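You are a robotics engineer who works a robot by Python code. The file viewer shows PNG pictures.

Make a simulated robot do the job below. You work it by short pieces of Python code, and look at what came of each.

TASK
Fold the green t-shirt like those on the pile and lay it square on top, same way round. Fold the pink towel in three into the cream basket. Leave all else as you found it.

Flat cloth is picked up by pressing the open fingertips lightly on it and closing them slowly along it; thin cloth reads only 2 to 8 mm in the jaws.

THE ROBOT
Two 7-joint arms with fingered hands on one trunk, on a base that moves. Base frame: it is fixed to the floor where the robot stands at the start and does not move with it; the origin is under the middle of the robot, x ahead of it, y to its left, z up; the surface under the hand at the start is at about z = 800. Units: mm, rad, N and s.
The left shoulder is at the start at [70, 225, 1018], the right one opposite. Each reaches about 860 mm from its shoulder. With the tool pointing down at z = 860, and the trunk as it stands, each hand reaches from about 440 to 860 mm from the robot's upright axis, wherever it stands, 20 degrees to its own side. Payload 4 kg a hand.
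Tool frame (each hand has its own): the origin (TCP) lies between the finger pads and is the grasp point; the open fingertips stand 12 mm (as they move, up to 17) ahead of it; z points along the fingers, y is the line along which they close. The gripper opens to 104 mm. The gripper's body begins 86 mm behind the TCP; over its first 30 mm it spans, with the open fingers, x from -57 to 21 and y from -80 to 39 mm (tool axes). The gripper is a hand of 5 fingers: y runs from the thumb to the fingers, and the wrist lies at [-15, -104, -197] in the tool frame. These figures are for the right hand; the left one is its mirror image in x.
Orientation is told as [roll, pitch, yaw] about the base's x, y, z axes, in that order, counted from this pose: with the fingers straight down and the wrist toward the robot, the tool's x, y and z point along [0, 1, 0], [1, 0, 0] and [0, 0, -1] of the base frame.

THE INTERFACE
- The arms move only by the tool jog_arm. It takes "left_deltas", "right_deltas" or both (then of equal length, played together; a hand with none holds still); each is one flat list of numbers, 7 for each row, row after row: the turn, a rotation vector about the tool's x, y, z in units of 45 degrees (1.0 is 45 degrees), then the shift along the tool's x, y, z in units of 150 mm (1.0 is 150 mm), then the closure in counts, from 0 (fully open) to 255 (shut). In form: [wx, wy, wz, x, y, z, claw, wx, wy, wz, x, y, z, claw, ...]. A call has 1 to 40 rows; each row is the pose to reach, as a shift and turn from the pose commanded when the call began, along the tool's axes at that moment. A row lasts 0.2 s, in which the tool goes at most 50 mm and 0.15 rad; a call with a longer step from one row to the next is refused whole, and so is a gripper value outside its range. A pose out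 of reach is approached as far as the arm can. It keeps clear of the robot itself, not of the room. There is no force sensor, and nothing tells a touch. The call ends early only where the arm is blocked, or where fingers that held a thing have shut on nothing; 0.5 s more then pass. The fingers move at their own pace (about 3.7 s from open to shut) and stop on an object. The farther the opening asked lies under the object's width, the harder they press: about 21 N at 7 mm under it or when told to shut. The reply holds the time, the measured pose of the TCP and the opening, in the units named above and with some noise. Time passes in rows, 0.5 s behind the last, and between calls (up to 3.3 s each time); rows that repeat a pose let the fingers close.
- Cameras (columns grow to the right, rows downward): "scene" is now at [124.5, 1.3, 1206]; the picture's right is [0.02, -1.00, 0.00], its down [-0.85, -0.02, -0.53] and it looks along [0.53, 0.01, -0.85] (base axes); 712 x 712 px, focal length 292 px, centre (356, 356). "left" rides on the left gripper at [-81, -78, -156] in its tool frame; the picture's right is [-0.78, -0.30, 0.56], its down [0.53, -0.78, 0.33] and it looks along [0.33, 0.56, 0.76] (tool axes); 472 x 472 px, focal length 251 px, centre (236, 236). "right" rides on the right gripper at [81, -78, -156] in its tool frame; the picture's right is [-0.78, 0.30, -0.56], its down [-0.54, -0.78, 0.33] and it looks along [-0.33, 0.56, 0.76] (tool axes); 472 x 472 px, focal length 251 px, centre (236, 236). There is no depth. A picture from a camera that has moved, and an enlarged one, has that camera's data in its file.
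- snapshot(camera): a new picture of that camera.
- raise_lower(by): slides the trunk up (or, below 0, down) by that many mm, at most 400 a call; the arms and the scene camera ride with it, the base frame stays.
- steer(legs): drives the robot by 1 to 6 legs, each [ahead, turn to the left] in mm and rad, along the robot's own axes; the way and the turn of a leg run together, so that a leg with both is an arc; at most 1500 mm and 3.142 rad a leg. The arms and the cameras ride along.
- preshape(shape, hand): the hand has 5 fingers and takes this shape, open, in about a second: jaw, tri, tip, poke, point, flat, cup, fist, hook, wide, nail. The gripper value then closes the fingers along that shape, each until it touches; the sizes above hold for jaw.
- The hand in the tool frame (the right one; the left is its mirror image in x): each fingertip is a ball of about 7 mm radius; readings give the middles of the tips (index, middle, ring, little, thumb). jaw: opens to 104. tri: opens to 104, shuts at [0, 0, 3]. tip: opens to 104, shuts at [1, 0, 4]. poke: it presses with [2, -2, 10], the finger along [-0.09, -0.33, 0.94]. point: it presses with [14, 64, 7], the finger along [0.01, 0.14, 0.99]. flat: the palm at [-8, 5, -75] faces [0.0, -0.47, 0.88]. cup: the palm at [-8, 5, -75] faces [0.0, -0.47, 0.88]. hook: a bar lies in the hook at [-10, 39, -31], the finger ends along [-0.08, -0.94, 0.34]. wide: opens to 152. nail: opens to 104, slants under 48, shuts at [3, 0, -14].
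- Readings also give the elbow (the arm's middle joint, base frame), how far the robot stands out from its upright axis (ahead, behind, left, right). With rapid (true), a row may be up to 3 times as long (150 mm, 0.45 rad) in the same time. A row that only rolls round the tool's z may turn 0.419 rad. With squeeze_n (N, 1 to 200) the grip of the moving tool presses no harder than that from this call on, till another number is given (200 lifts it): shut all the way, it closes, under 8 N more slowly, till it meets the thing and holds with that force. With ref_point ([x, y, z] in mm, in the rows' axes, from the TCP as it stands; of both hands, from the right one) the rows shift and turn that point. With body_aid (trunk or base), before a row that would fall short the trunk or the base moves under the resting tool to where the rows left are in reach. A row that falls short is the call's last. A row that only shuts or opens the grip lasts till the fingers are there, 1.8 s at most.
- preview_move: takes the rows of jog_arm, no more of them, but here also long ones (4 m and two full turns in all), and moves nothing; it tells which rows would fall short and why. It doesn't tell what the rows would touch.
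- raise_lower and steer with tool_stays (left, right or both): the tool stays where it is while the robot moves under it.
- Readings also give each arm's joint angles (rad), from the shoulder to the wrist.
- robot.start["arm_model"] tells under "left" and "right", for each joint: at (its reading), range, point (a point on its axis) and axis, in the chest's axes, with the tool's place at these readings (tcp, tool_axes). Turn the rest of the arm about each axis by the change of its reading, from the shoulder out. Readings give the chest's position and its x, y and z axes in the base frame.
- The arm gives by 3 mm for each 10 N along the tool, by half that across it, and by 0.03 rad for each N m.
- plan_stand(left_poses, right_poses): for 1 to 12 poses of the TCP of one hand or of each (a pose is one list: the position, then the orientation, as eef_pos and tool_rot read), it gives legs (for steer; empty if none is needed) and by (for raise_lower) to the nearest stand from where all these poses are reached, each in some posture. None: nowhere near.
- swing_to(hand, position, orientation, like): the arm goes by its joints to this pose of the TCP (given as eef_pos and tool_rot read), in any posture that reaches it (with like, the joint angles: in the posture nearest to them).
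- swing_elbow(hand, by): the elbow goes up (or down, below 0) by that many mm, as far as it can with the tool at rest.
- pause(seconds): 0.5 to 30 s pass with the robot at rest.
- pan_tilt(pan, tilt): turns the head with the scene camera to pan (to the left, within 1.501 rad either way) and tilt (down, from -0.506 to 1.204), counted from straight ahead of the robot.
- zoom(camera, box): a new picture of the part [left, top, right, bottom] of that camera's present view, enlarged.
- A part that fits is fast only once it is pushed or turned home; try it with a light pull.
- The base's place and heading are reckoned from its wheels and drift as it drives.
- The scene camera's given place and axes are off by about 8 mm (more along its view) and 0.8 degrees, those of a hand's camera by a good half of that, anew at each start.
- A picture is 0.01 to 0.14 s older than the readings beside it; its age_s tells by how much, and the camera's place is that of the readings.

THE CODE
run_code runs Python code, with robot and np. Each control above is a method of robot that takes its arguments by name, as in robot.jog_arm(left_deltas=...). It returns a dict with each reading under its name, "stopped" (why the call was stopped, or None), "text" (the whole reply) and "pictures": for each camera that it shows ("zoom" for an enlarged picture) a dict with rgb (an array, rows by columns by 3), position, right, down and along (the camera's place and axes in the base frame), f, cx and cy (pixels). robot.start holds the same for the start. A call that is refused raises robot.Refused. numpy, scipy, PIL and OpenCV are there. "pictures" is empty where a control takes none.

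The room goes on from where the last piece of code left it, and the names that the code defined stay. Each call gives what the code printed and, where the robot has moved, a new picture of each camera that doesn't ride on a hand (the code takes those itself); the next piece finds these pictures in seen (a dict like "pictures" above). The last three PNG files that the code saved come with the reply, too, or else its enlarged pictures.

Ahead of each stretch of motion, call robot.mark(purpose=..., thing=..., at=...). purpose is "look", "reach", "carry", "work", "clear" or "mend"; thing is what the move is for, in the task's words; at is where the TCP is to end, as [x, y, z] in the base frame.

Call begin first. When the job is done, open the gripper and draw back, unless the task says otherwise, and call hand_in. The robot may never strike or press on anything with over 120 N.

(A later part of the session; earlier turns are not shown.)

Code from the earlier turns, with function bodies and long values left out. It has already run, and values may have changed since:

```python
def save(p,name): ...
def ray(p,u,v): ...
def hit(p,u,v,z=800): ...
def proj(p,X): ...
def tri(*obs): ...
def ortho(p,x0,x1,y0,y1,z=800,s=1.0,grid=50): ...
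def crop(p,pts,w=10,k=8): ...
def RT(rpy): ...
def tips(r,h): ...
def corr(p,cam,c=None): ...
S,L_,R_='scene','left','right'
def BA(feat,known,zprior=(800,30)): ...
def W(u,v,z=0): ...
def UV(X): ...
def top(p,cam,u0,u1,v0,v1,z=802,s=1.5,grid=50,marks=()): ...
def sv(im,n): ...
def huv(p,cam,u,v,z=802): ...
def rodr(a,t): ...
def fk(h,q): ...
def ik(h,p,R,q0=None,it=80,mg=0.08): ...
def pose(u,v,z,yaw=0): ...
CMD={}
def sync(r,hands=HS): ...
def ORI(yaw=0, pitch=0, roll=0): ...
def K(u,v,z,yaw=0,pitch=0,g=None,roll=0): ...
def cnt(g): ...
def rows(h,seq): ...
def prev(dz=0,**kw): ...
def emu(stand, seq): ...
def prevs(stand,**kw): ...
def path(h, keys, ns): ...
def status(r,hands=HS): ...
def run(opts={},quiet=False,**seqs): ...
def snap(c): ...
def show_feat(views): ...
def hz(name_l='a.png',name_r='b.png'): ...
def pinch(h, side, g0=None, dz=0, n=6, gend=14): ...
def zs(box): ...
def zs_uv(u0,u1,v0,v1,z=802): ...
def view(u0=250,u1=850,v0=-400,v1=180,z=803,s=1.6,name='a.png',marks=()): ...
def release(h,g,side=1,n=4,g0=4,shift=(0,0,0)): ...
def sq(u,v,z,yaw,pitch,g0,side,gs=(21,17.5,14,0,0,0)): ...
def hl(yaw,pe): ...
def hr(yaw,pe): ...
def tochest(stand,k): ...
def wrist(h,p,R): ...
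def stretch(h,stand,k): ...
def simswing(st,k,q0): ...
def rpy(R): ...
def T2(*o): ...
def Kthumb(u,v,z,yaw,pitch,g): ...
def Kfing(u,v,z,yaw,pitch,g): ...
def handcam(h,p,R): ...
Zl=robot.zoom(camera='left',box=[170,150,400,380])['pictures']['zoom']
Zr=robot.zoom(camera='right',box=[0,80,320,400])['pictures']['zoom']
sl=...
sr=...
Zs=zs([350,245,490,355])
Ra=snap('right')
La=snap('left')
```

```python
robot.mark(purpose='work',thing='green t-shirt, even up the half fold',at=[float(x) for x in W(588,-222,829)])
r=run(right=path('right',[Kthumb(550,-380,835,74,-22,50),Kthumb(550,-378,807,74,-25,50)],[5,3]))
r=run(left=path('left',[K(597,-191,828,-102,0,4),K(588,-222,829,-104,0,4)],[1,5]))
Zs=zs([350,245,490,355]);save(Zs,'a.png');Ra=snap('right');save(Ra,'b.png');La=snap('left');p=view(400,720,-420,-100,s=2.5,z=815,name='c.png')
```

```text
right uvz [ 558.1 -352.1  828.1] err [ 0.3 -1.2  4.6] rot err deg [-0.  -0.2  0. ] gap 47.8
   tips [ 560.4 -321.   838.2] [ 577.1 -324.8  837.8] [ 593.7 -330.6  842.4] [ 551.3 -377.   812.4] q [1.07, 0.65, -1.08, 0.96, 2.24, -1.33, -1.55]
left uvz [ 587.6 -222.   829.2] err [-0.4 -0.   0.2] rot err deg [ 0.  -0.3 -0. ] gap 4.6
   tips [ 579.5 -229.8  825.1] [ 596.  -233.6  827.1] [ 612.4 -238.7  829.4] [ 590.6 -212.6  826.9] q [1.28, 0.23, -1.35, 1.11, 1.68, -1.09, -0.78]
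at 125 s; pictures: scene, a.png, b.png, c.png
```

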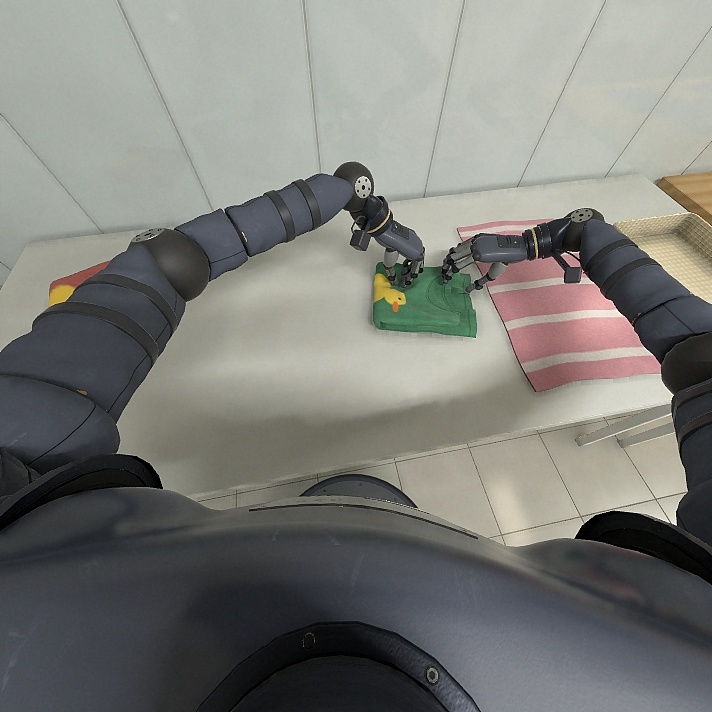

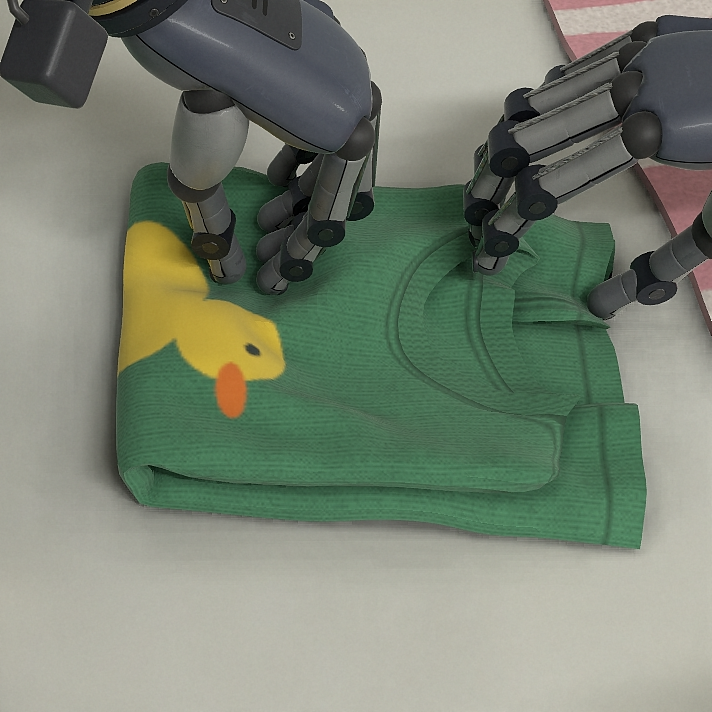

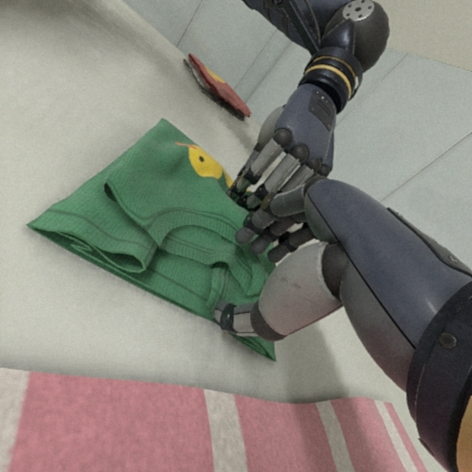

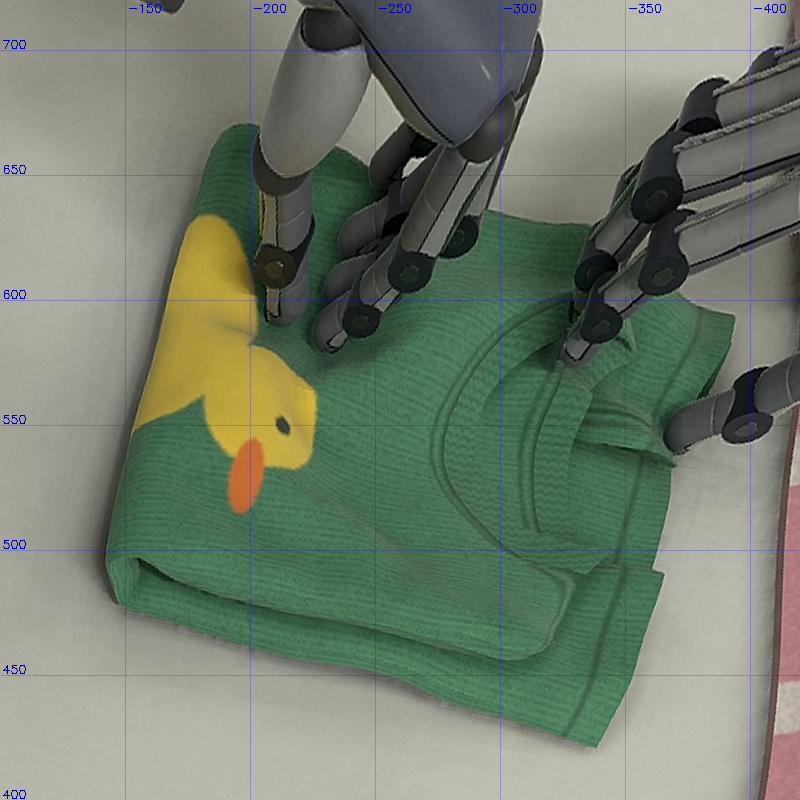

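```python
Zr=robot.zoom(camera='right',box=[15,105,295,385])['pictures']['zoom'];save(Zr,'a.png')
Zl=robot.zoom(camera='left',box=[150,60,450,360])['pictures']['zoom'];save(Zl,'b.png')
Zs2=zs([420,255,490,345]);save(Zs2,'c.png');print(Zs2['rgb'].shape)
```

```text
(712, 712, 3)
at 125 s; pictures: a.png, b.png, c.png
```

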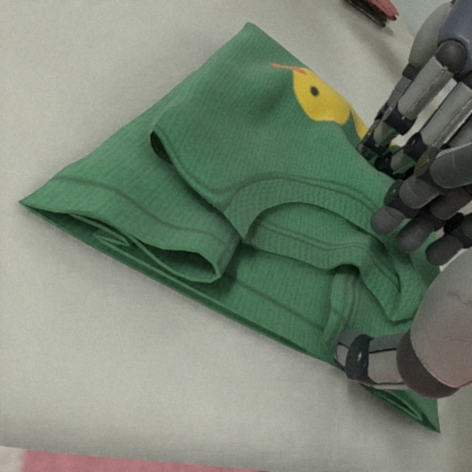

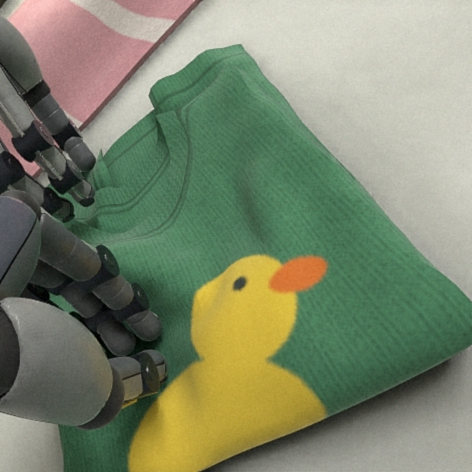

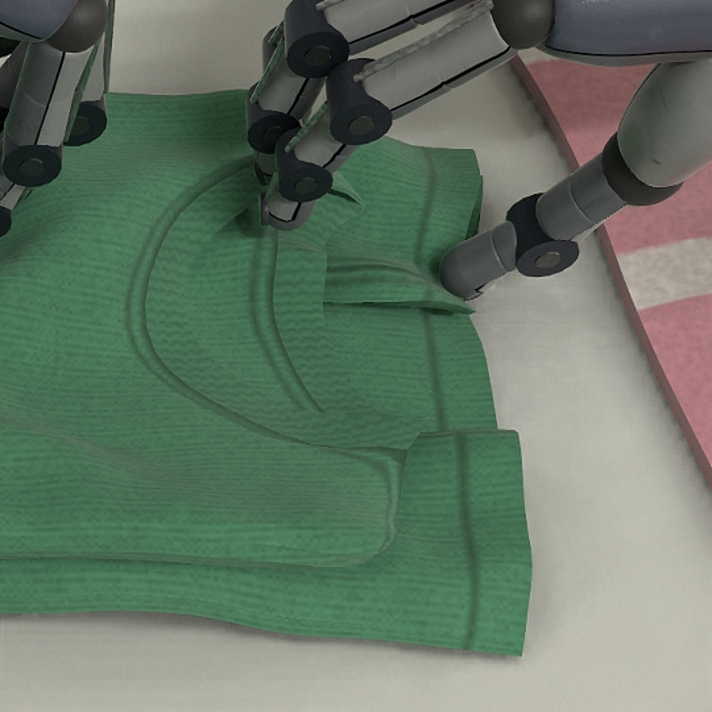

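```python
pts={'neck n':T2((Zs2,S,428,422),(Zr,R_,243,241))[0],'sh n':T2((Zs2,S,383,556),(Zr,R_,153,135))[0],'hem n':T2((Zs2,S,522,656),(Zr,R_,20,202),(Zl,L_,242,45))[0],
'neck f':T2((Zs2,S,362,204),(Zr,R_,392,320))[0],'hem f':T2((Zs2,S,474,150),(Zr,R_,440,432))[0],'fold n top':T2((Zs,S,150,466),(Zr,R_,249,23))[0],
'eye':T2((Zs,S,253,350),(Zr,R_,314,90),(Zl,L_,240,283))[0],'flap n':T2((Zs2,S,518,432),(Zr,R_,216,280))[0],'back neck':T2((Zs2,S,326,300),(Zr,R_,330,268))[0]}
b=pts['hem f']-pts['hem n'];b[2]=0;print(np.linalg.norm(b),np.degrees(np.arctan2(b[1],b[0])));b/=np.linalg.norm(b);a=np.array([b[1],-b[0],0])
for k,x in pts.items(): print(k,x,'a %.0f b %.0f'%((x-pts['hem n'])@a,(x-pts['hem n'])@b))
```

```text
182.72369314132376 -17.918065493795357
neck n [ 497.9 -342.1  816.9] a -24 b 64
sh n [ 454.6 -310.5  822.7] a -41 b 13
hem n [ 429.2 -345.5  802.4] a 0 b 0
neck f [ 579.7 -354.7  813.8] a -38 b 146
hem f [ 603.1 -401.7  805. ] a 0 b 183
fold n top [ 488.2 -152.4  829.1] a -202 b -3
eye [ 534.4 -206.6  834.6] a -165 b 57
flap n [ 489.2 -364.6  817. ] a -0 b 63
back neck [ 547.5 -332.7  811.6] a -49 b 109
at 125 s; pictures: none, as the robot has not moved
```

```python
ims=[]
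for z in (815,825):
    ims.append(np.hstack([top(Zs2,S,470,610,-390,-260,z=z,s=2.6,grid=20),top(Zr,R_,470,610,-390,-260,z=z,s=2.6,grid=20),top(Zl,L_,470,610,-390,-260,z=z,s=2.6,grid=20)]))
sv(np.vstack(ims),'a.png')
```

```text
at 125 s; pictures: a.png
```

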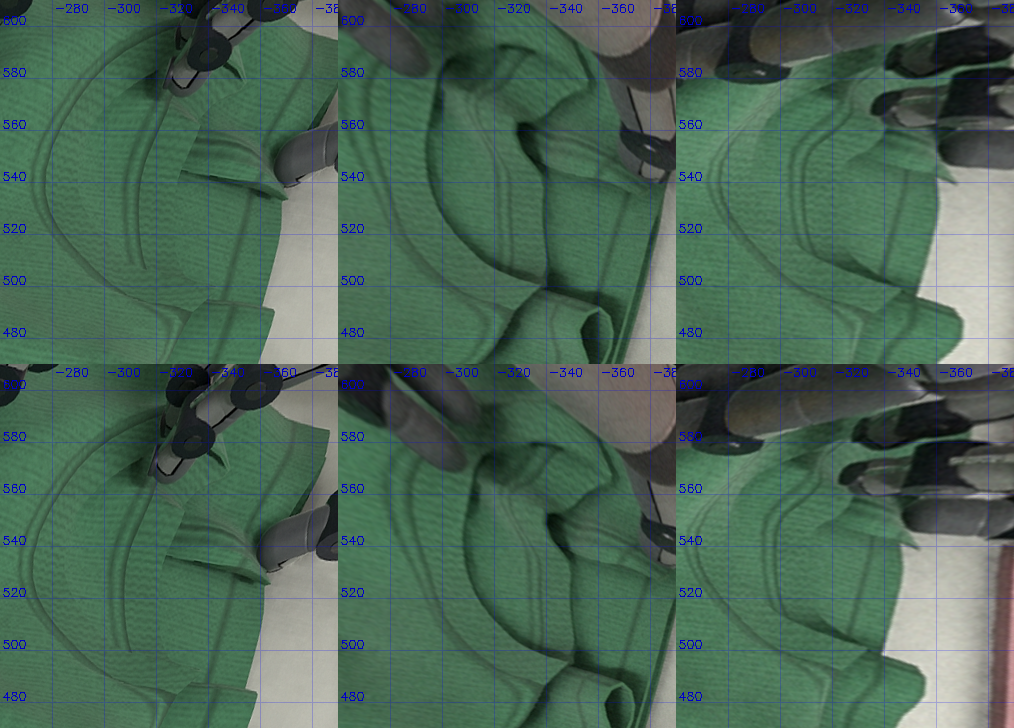

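```python
def AB(a_,b_): 
    x=pts['hem n']+a*a_+b*b_;return x[0],x[1]
def KF(ab,z,yaw,pitch,g,roll=0):
    R=ORI(yaw,pitch,roll);return [W(*AB(*ab),z)-R@np.array([0,(max(g,3)/2+7),4]),R,g]
for roll in (0,12,-12):
    k=KF((-7,20),807,-104,22,50,roll);print(roll,UV(wrist('left',k[0],k[1])))
kr=lambda z,g=30: Kthumb(546,-305,z,73,-2,g)
for roll in (12,-12):
  sl=path('left',[K(575,-222,868,-104,2,15),KF((-15,20),850,-104,20,50,roll),KF((-7,20),807,-104,22,50,roll)],[3,6,3])
  sr=path('right',[Kthumb(551,-378,840,74,-20,44),kr(842),kr(814)],[3,6,3])
  print(roll,prev(0,left=sl,right=sr))
```

```text
0 [ 477.3 -299.3 1044.3]
12 [ 436.5 -288.7 1043.1]
-12 [ 518.2 -306.6 1037.3]
12 every row is in reach
left fingertips at the last pose, as now bent (base frame): [[524.0, -180.0, 814.0], [540.0, -180.0, 818.0], [556.0, -183.0, 824.0], [569.0, -190.0, 837.0], [528.0, -163.0, 823.0]]
right fingertips at the last pose, as now bent (base frame): [[605.0, -81.0, 815.0], [622.0, -81.0, 815.0], [639.0, -80.0, 819.0], [654.0, -80.0, 831.0], [611.0, -145.0, 813.0]]
-12 every row is in reach
left fingertips at the last pose, as now bent (base frame): [[524.0, -180.0, 816.0], [540.0, -179.0, 814.0], [558.0, -179.0, 813.0], [575.0, -183.0, 820.0], [529.0, -162.0, 823.0]]
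right fingertips at the last pose, as now bent (base frame): [[605.0, -81.0, 815.0], [622.0, -81.0, 815.0], [639.0, -80.0, 819.0], [654.0, -80.0, 831.0], [611.0, -145.0, 813.0]]
at 125 s; pictures: scene
```

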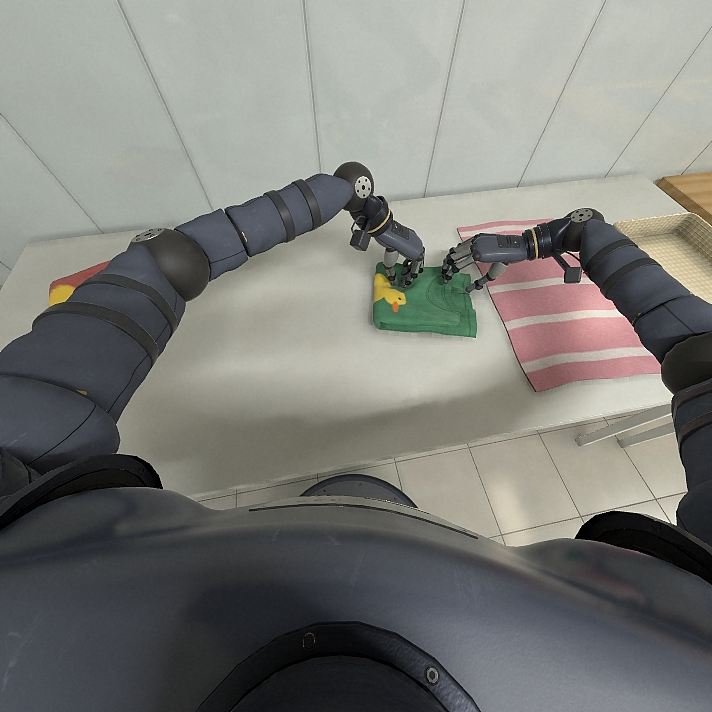

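```python
robot.mark(purpose='work',thing='green t-shirt, even up the half fold',at=[float(x) for x in W(*AB(-96,103),820)])
def KA(ab,z,yaw,pitch,g): return K(*AB(*ab),z,yaw,pitch,g)
sr=[Kthumb(550,-378,807.5,74,-25-13*t,50-36*t) for t in np.linspace(0,1,9)[1:]];sr+=[sr[-1]]*3
sl=path('left',[K(580,-228,852,-105,-2,14),KA((-98,103),850,-108,-3,30),KA((-96,103),820,-108,-2,30)],[3,5,3])
r=run(left=sl,right=sr)
Zs=zs([370,245,490,355]);save(Zs,'c.png');hz()
```

```text
left uvz [ 556.7 -285.8  820.9] err [-0.   0.   0.9] rot err deg [-0.   0.1  0.2] gap 28.5
   tips [ 544.  -306.   817.8] [ 560.7 -310.4  817.8] [ 576.9 -316.6  822. ] [ 564.2 -265.4  816.5] q [1.26, 0.06, -1.35, 0.97, 1.69, -1.07, -0.84]
right uvz [ 552.5 -368.7  818.4] err [-0.2  0.1 -0.4] rot err deg [-0.2 -0.1 -0.2] gap 11.0
   tips [ 548.2 -358.6  820.7] [ 566.1 -360.7  823. ] [ 581.4 -370.1  823.7] [ 550.2 -372.3  814. ] q [0.99, 0.59, -0.96, 0.74, 2.39, -1.48, -1.74]
at 128 s; pictures: scene, c.png, a.png, b.png
```

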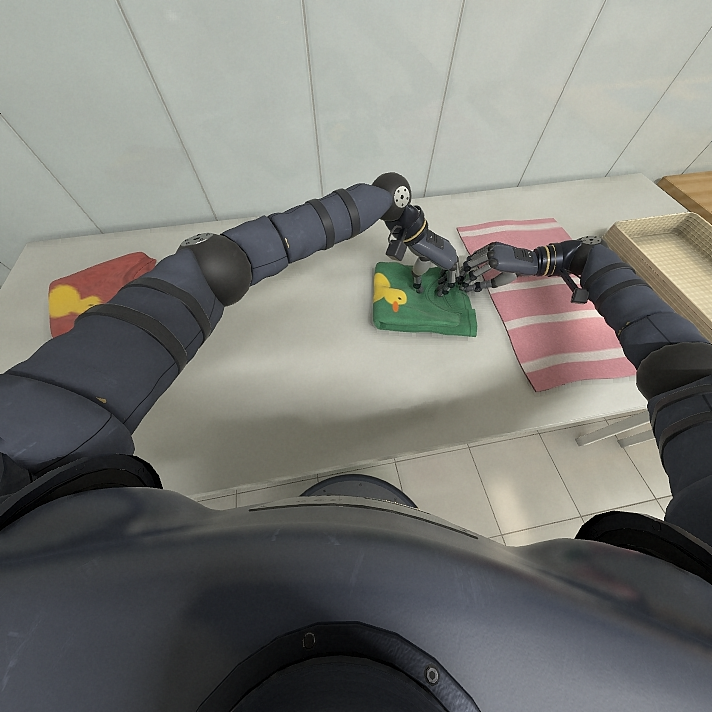

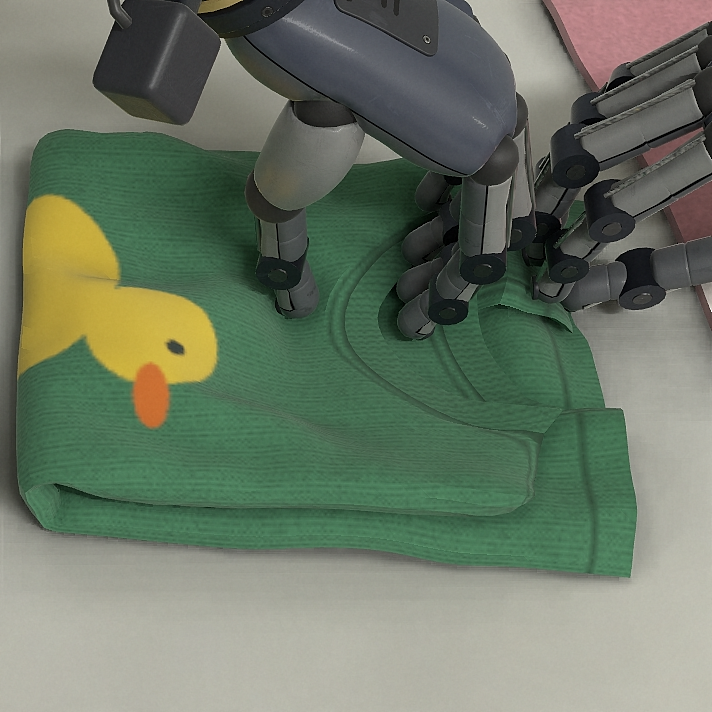

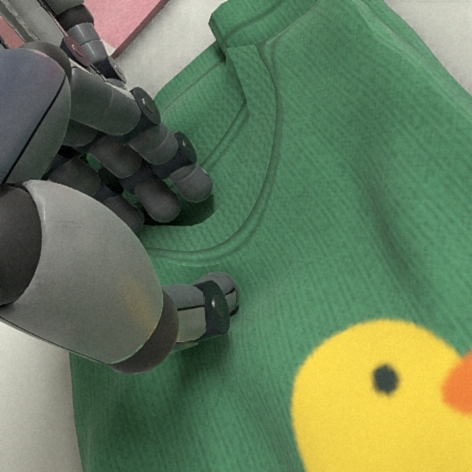

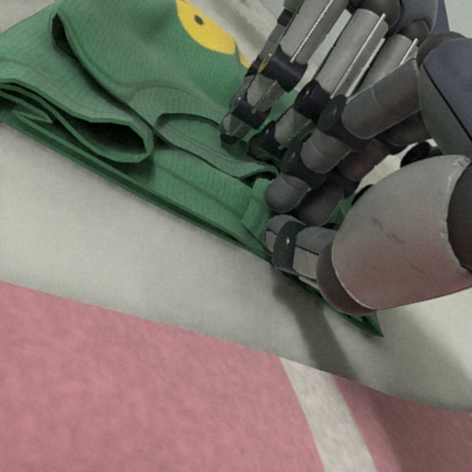

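```python
pr=CMD['right'];kp=[pr[0]+W(0,-2,-6.5),pr[1],14]
u_,v_=AB(-96,103)
sl=sq(u_,v_,819,-108,2,30,-0.7,gs=(26,22,18,14,0,0,0))
r=run(left=sl,right=[kp]*len(sl))
Zs=zs([370,245,490,355]);save(Zs,'c.png');hz()
```

```text
left uvz [ 558.4 -277.1  819.1] err [-1.   0.5  0.1] rot err deg [ 0.1 -0.   0.2] gap 8.5
   tips [ 549.6 -286.5  815.3] [ 566.2 -289.3  816. ] [ 582.5 -291.9  817.8] [ 558.2 -274.8  819.5] q [1.3, 0.05, -1.4, 0.97, 1.68, -1.09, -0.8]
right uvz [ 552.8 -371.2  815.2] err [ 0.2 -0.4  2.9] rot err deg [-0.  -0.1 -0.2] gap 6.7
   tips [ 550.1 -360.3  817.6] [ 565.7 -363.3  819. ] [ 581.3 -375.5  817.8] [ 551.4 -373.7  812.1] q [1.0, 0.58, -0.96, 0.7, 2.38, -1.5, -1.76]
at 130 s; pictures: scene, c.png, a.png, b.png
```

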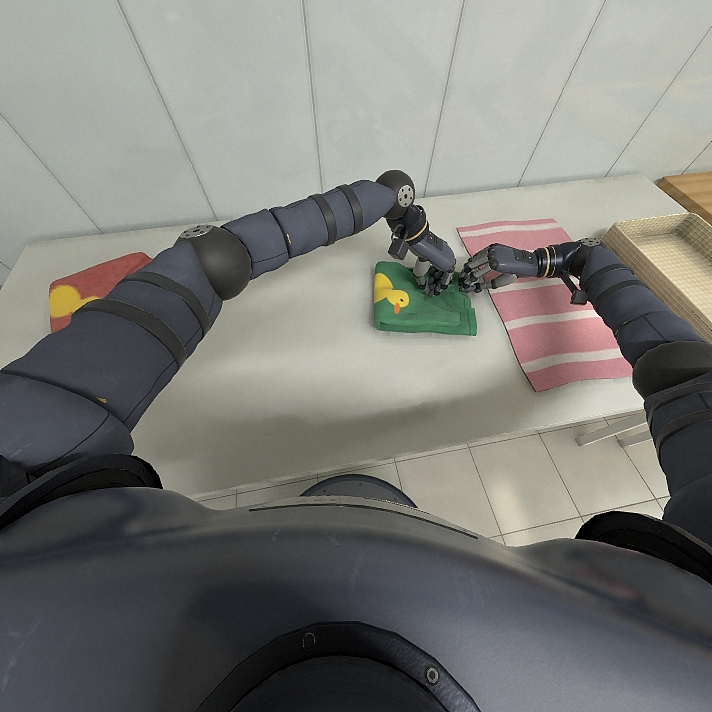

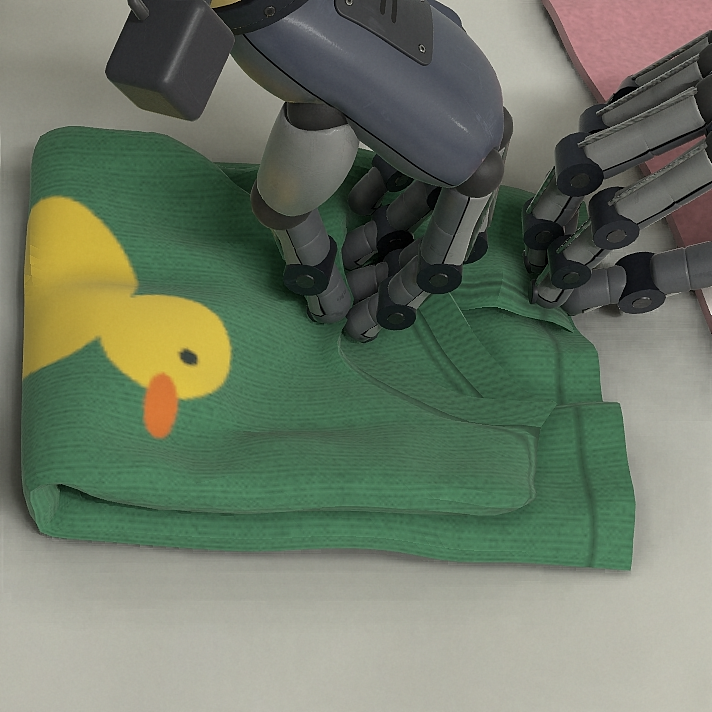

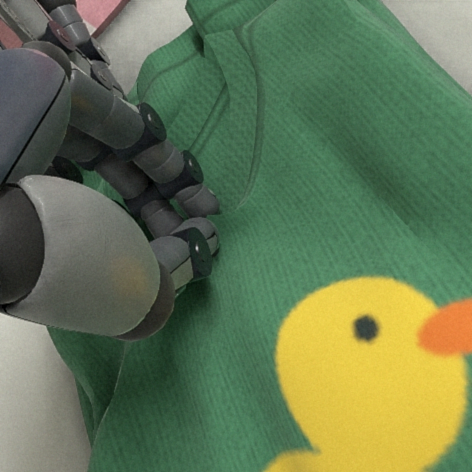

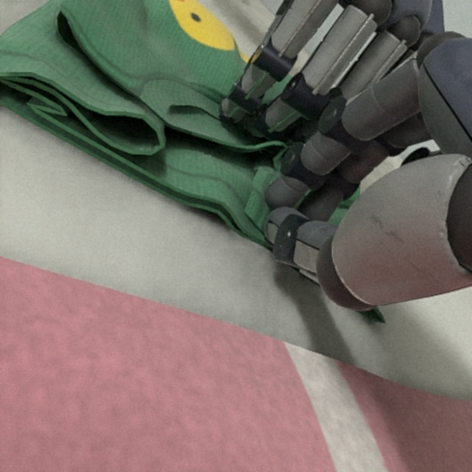

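```python
sl=path('left',[KA((-102,104),838,-108,-4,0),KA((-84,105),848,-108,-12,0),KA((-62,106),845,-108,-20,0)],[3,3,3])
r=run(left=sl)
Zs=zs([370,245,490,355]);save(Zs,'c.png');save(snap('left'),'a.png');save(snap('right'),'b.png')
```

```text
left uvz [ 548.9 -319.   844.8] err [-0.3  0.1 -0.2] rot err deg [ 0.2 -0.1  0. ] gap 1.6
   tips [ 539.  -325.9  843.9] [ 557.9 -331.6  843.5] [ 574.4 -330.7  844.3] [ 549.9 -319.5  844. ] q [1.15, 0.07, -1.18, 0.97, 1.83, -0.96, -1.04]
at 133 s; pictures: scene, c.png, a.png, b.png
```

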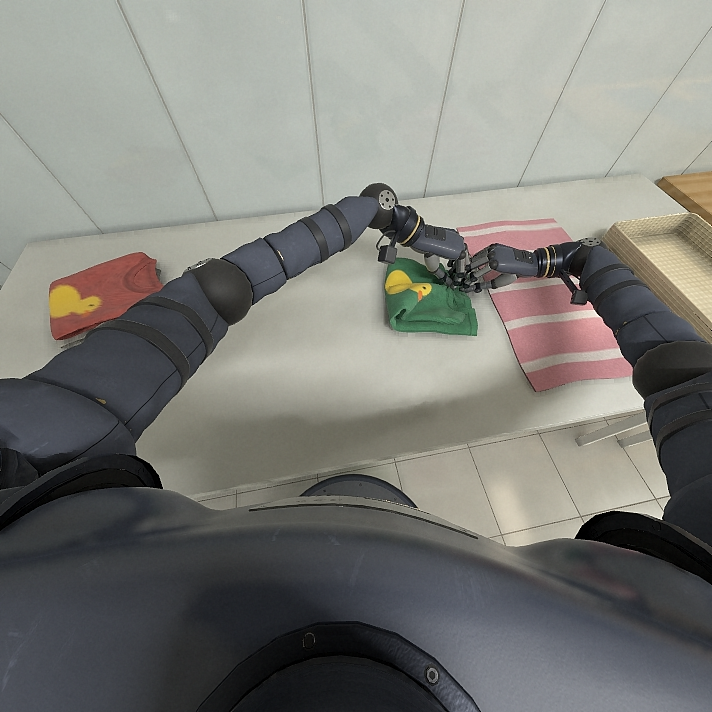

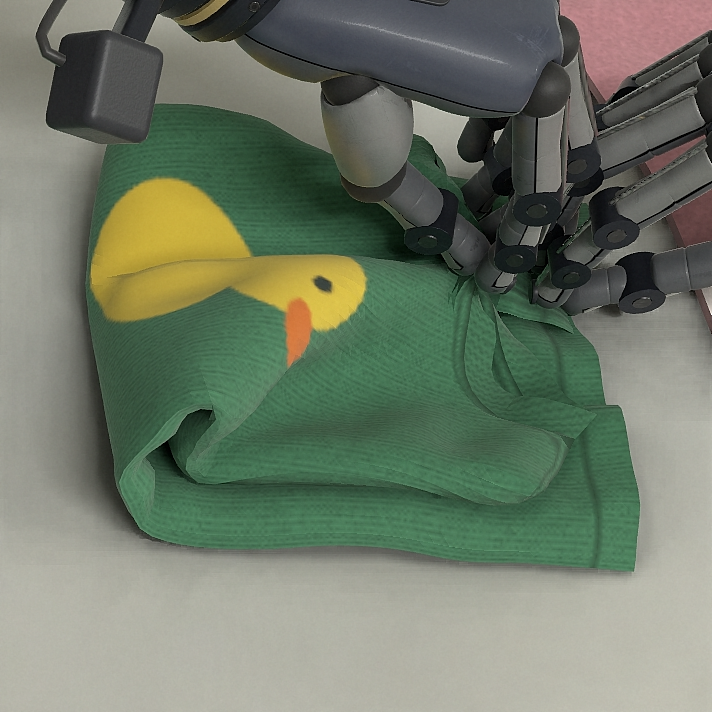

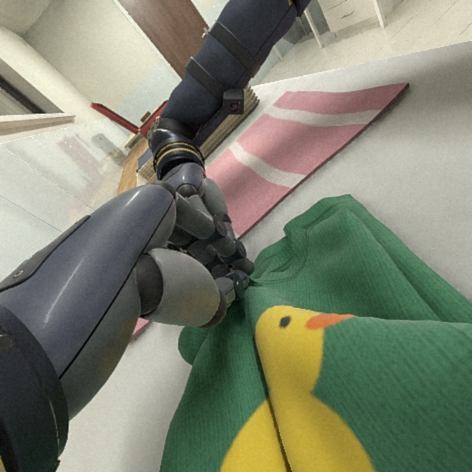

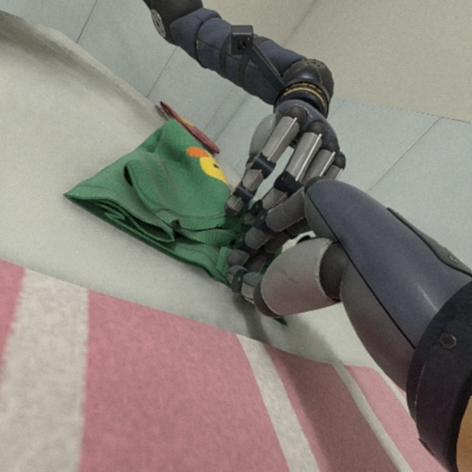

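```python
robot.mark(purpose='mend',thing='green t-shirt, buckled top layer',at=[float(x) for x in W(*AB(-105,100),890)])
sl=path('left',[KA((-80,104),866,-108,-16,0),KA((-105,100),890,-108,-12,0)],[3,3])
r=run(left=sl)
Zs=zs([360,235,490,355]);save(Zs,'c.png');save(snap('left'),'a.png');save(robot.zoom(camera='right',box=[40,80,320,360])['pictures']['zoom'],'b.png')
```

```text
left uvz [ 556.5 -275.8  889.7] err [-0.2  0.6 -0.3] rot err deg [ 0.1 -0.   0.2] gap 1.6
   tips [ 546.7 -282.5  887.5] [ 565.7 -288.1  887.1] [ 582.1 -287.3  888.7] [ 557.6 -275.2  890.5] q [1.28, 0.18, -1.25, 1.13, 1.8, -1.05, -0.84]
at 135 s; pictures: scene, c.png, a.png, b.png
```

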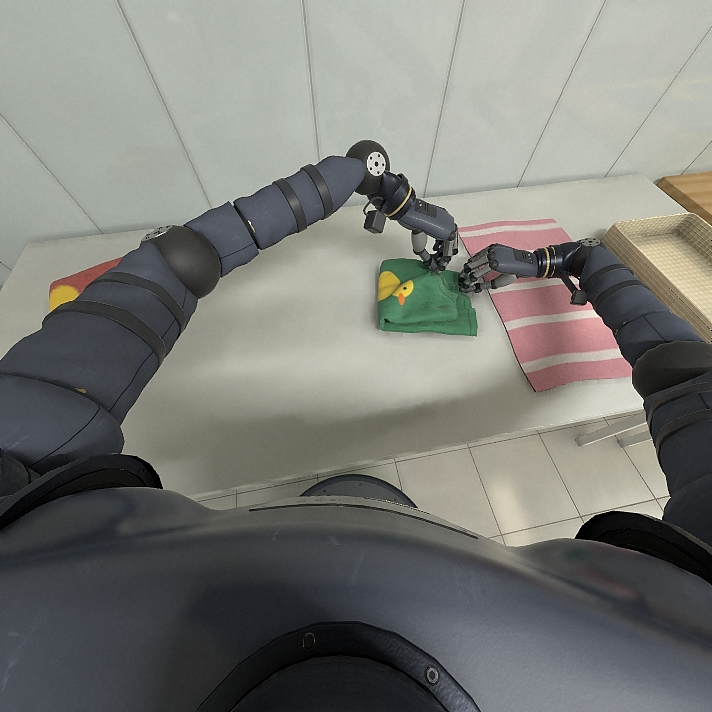

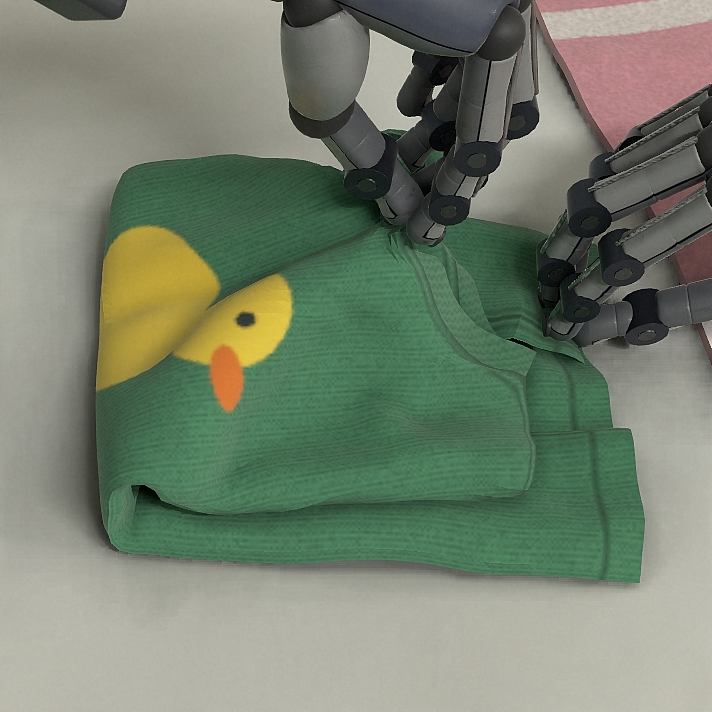

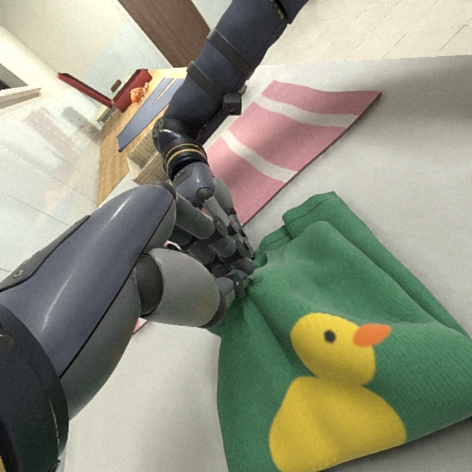

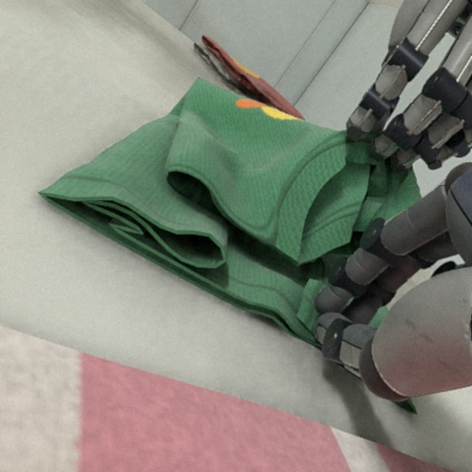

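```python
Zr=robot.zoom(camera='right',box=[40,80,320,360])['pictures']['zoom'];La=snap('left')
def ab(X): 
    d=X-pts['hem n'];return np.array([d@a,d@b,X[2]])
for nm,o in {'sh n':((Zs,S,524,492),(Zr,R_,168,174)),'neck n':((Zs,S,538,352),(Zr,R_,298,263)),'fold n top':((Zs,S,133,486),(Zr,R_,198,77)),'hem n':((Zs,S,641,582),(Zr,R_,39,193)),'eye':((Zs,S,246,319),(La,L_,330,336))}.items():
    X,e=T2(*o);print(nm,ab(X),e)
print('fold n bottom',ab(huv(Zs,S,120,550,805)),'far',ab(huv(Zs,S,125,170,840)))
```

```text
sh n [-43.6  29.6 818.8] [0.9, 0.9]
neck n [-35.7  99.2 821.6] [0.7, 0.7]
fold n top [-192.8   -4.2  842.1] [1.4, 1.4]
hem n [  3.3   4.4 803.7] [1.1, 1.1]
eye [-157.    62.6  861.6] [0.3, 0.3]
fold n bottom [-194.2   -8.4  805. ] far [-209.   160.6  840. ]
at 135 s; pictures: 375_zoom.png
```

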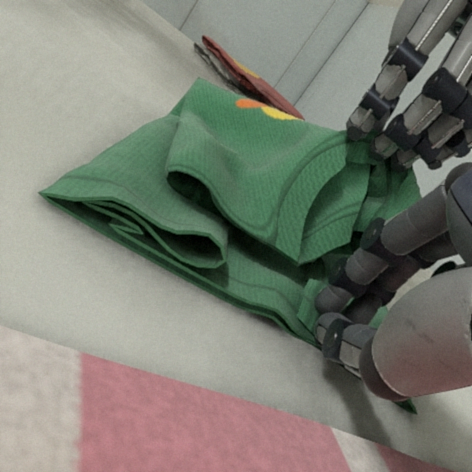

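```python
robot.mark(purpose='mend',thing='green t-shirt, lay the collar on the hem',at=[float(x) for x in W(*AB(-78,100),830)])
sl=path('left',[KA((-100,91,),908,-108,-12,0),KA((-74,81),904,-108,-14,0),KA((-73,80),888,-108,-15,0)],[3,3,2])
r=run(left=sl)
Zs=zs([360,235,490,355]);save(Zs,'c.png');Zr=robot.zoom(camera='right',box=[40,80,320,360])['pictures']['zoom'];save(Zr,'b.png');save(snap('left'),'a.png')
```

```text
left uvz [ 527.7 -300.5  887.4] err [-0.1  0.2 -0.6] rot err deg [-0.  -0.2  0.1] gap 1.6
   tips [ 517.8 -307.4  885.7] [ 536.8 -313.   885.3] [ 553.3 -312.1  886.7] [ 528.7 -299.9  888.2] q [1.25, 0.16, -1.26, 1.2, 1.78, -0.96, -0.78]
at 137 s; pictures: scene, c.png, b.png, a.png
```

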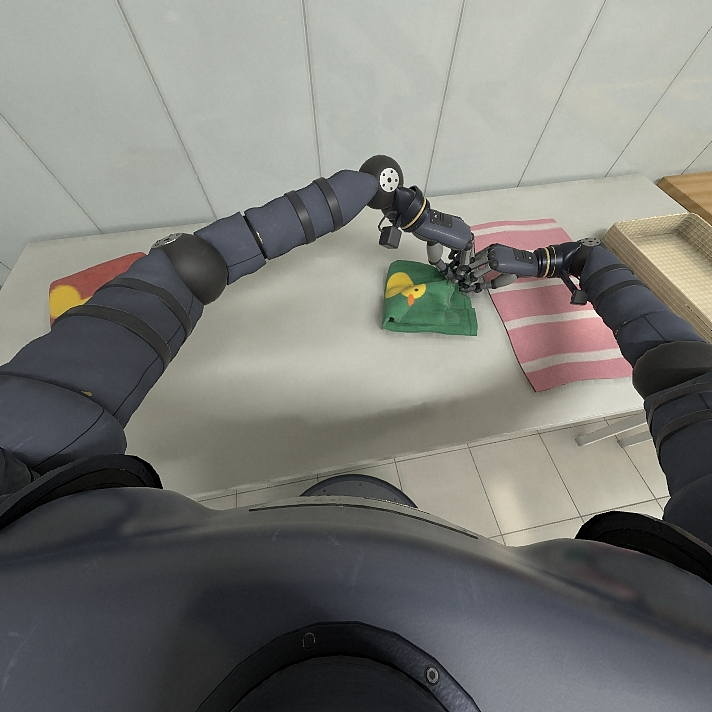

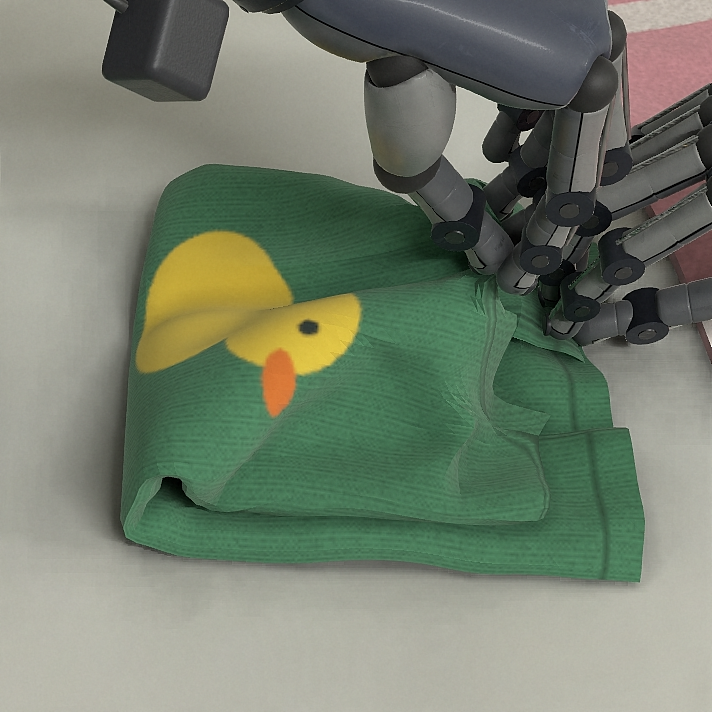

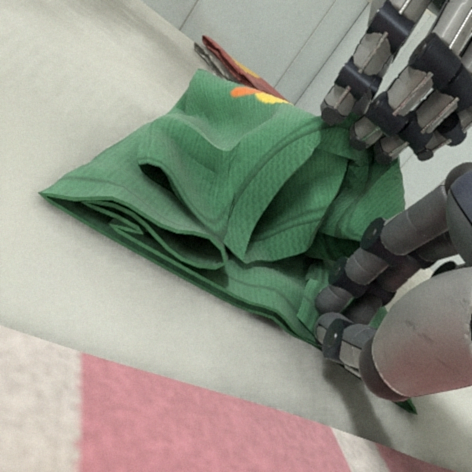

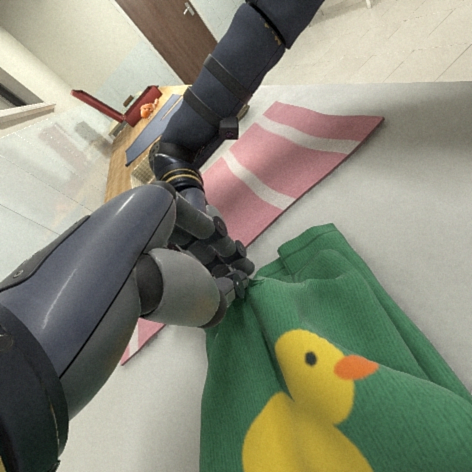

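```python
sl=path('left',[KA((-82,90),860,-108,-12,0),KA((-92,100),836,-108,-8,0),KA((-95,103),826,-108,-6,0)],[3,3,2])
sl+=[KA((-95,103),826,-108,-6,24)]*3
sl+=[KA((-97,102),840,-108,-6,26),KA((-110,100),865,-108,-6,26),KA((-135,95),885,-108,-4,26),KA((-165,92),890,-108,-2,28)]
r=run(left=sl)
Zs=zs([360,235,490,355]);save(Zs,'c.png');Zr=robot.zoom(camera='right',box=[40,80,320,360])['pictures']['zoom'];save(Zr,'b.png');La=snap('left');save(La,'a.png')
```

```text
left uvz [ 566.7 -216.7  890. ] err [-0.8  0.1  0. ] rot err deg [-0.2  0.   0.2] gap 27.6
   tips [ 554.2 -234.8  887.2] [ 570.6 -240.7  887.2] [ 587.7 -245.5  889.7] [ 573.9 -196.1  886.6] q [1.34, 0.29, -1.31, 1.25, 1.75, -1.16, -0.75]
at 142 s; pictures: scene, c.png, b.png, a.png
```

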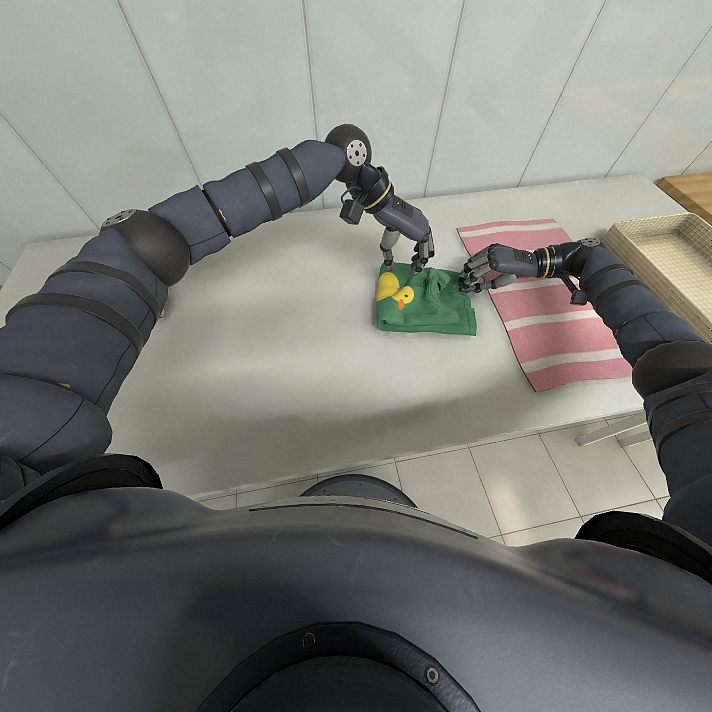

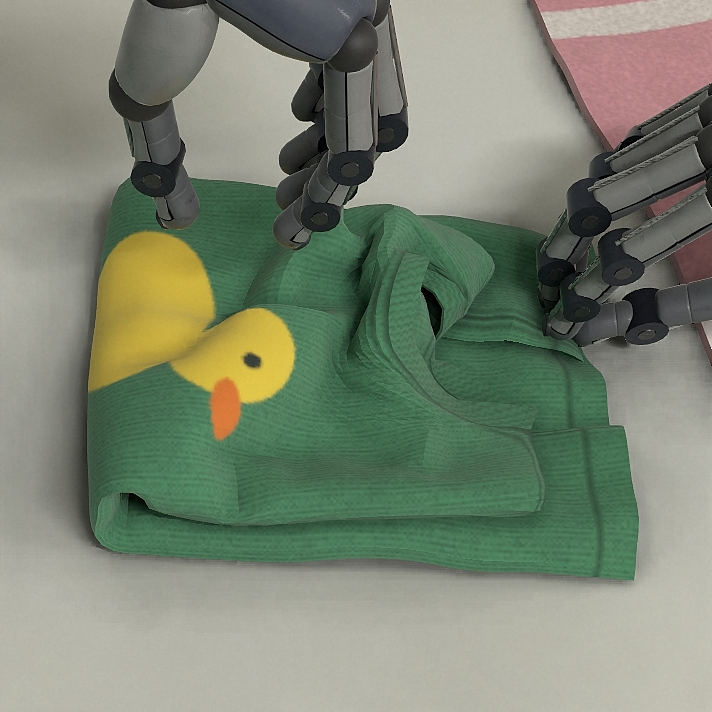

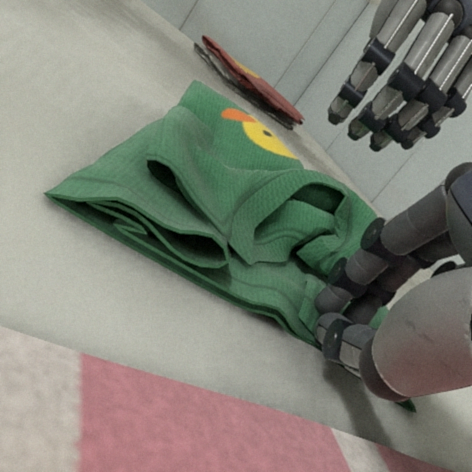

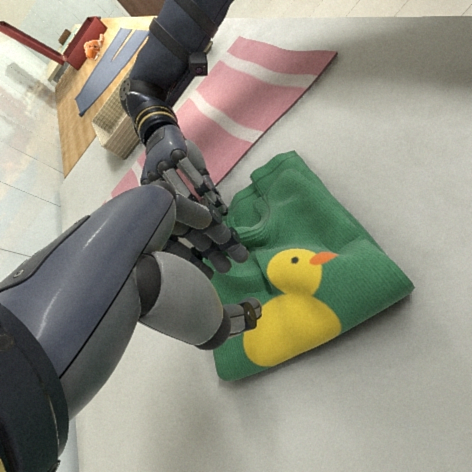

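```python
robot.mark(purpose='mend',thing='green t-shirt, shoulders',at=[float(x) for x in W(*AB(-50,25),828)])
pr=CMD['right']
sr=path('right',[[pr[0]+W(0,0,25),ORI(74,-32),24],KA((-55,160),878,74,-14,34)],[3,5])
sl=path('left',[KA((-110,55),890,-108,-4,30),KA((-55,25),872,-108,-6,32)],[4,4])
r=run(left=sl,right=sr)
Zs=zs([390,235,500,345]);save(Zs,'c.png');Zr=robot.zoom(camera='right',box=[70,110,330,370])['pictures']['zoom'];save(Zr,'b.png');Zl=robot.zoom(camera='left',box=[120,150,340,370])['pictures']['zoom'];save(Zl,'a.png')
```

```text
left uvz [ 470.3 -300.6  870.8] err [ 0.3  0.3 -1.2] rot err deg [0.3 0.1 0.1] gap 32.7
   tips [ 458.4 -321.1  869. ] [ 473.5 -325.4  869.5] [ 489.7 -331.2  872.1] [ 477.  -278.1  865.3] q [1.31, 0.14, -1.4, 1.37, 1.62, -0.96, -0.48]
right uvz [ 598.9 -343.   877.6] err [ 0.5 -0.6 -0.4] rot err deg [-0.   0.3  0.1] gap 35.0
   tips [ 599.7 -318.   880.2] [ 616.  -323.   878.9] [ 633.1 -327.2  883.3] [ 592.7 -366.1  869.2] q [1.28, 0.54, -1.19, 0.89, 2.1, -1.36, -1.37]
at 144 s; pictures: scene, c.png, b.png, a.png
```

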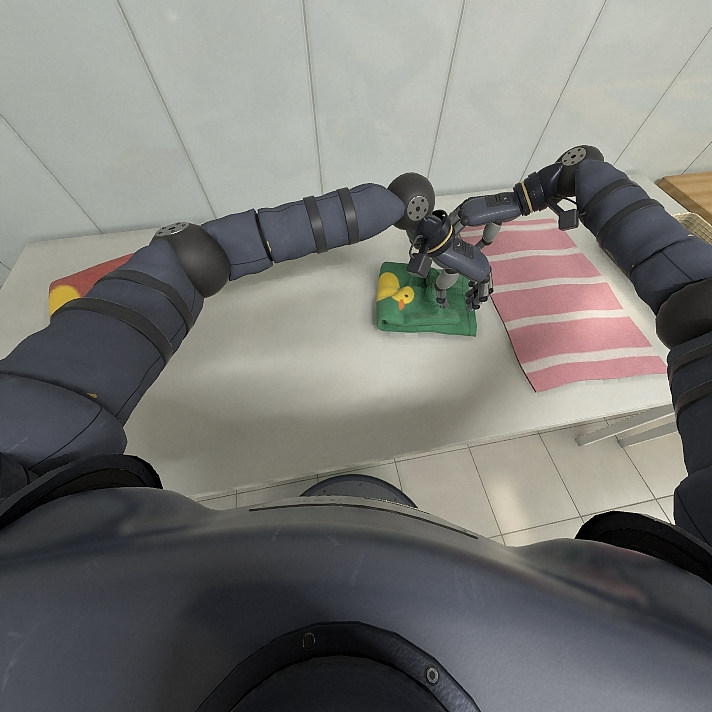

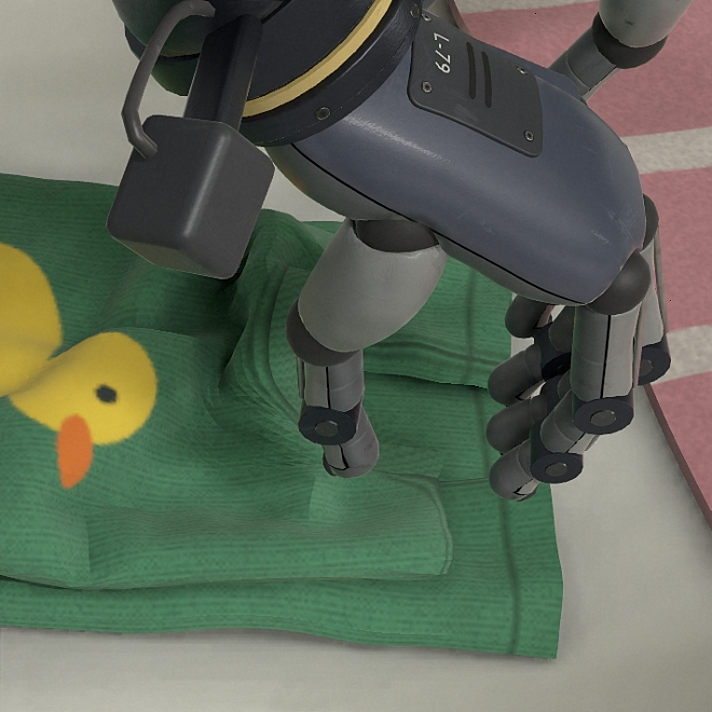

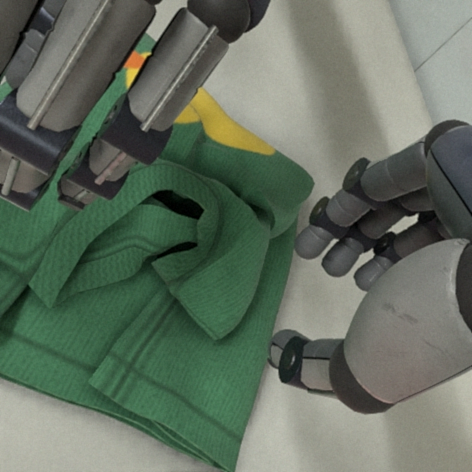

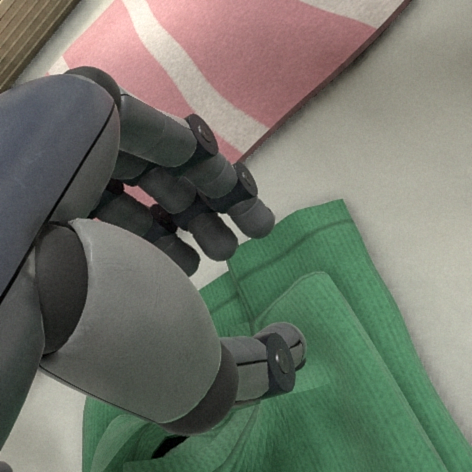

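```python
Zo=zs([360,235,490,355]);save(Zr,'a.png')
for nm,o in {'sh f':((Zo,S,494,265),(Zr,R_,216,339)),'neck f':((Zo,S,437,335),(Zr,R_,152,263)),'hump':((Zo,S,395,205),(Zr,R_,268,230)),'neck n':((Zo,S,533,403),(Zr,R_,50,306)),
  'sh n':((Zs,S,446,573),(Zl,L_,322,272)),'hem n':((Zs,S,556,658),(Zl,L_,342,200)),'flap f':((Zo,S,584,360),(Zr,R_,89,382))}.items():
    X,e=T2(*o);print(nm,ab(X),e)
print('hem f',ab(huv(Zr,R_,237,468,803)))
```

```text
sh f [-51.7 149.8 817.7] [1.6, 1.6]
neck f [-74.5 107.3 814.8] [0.7, 0.7]
hump [-100.3  143.   851.5] [1.8, 1.8]
neck n [-34.4  81.2 808.2] [1.5, 1.5]
sh n [-35.3  23.8 814.1] [1.0, 1.0]
hem n [  4.    7.  796.9] [0.7, 0.7]
flap f [-12.9 109.9 806.8] [0.2, 0.2]
hem f [ -9.2 188.4 803. ]
at 144 s; pictures: a.png
```

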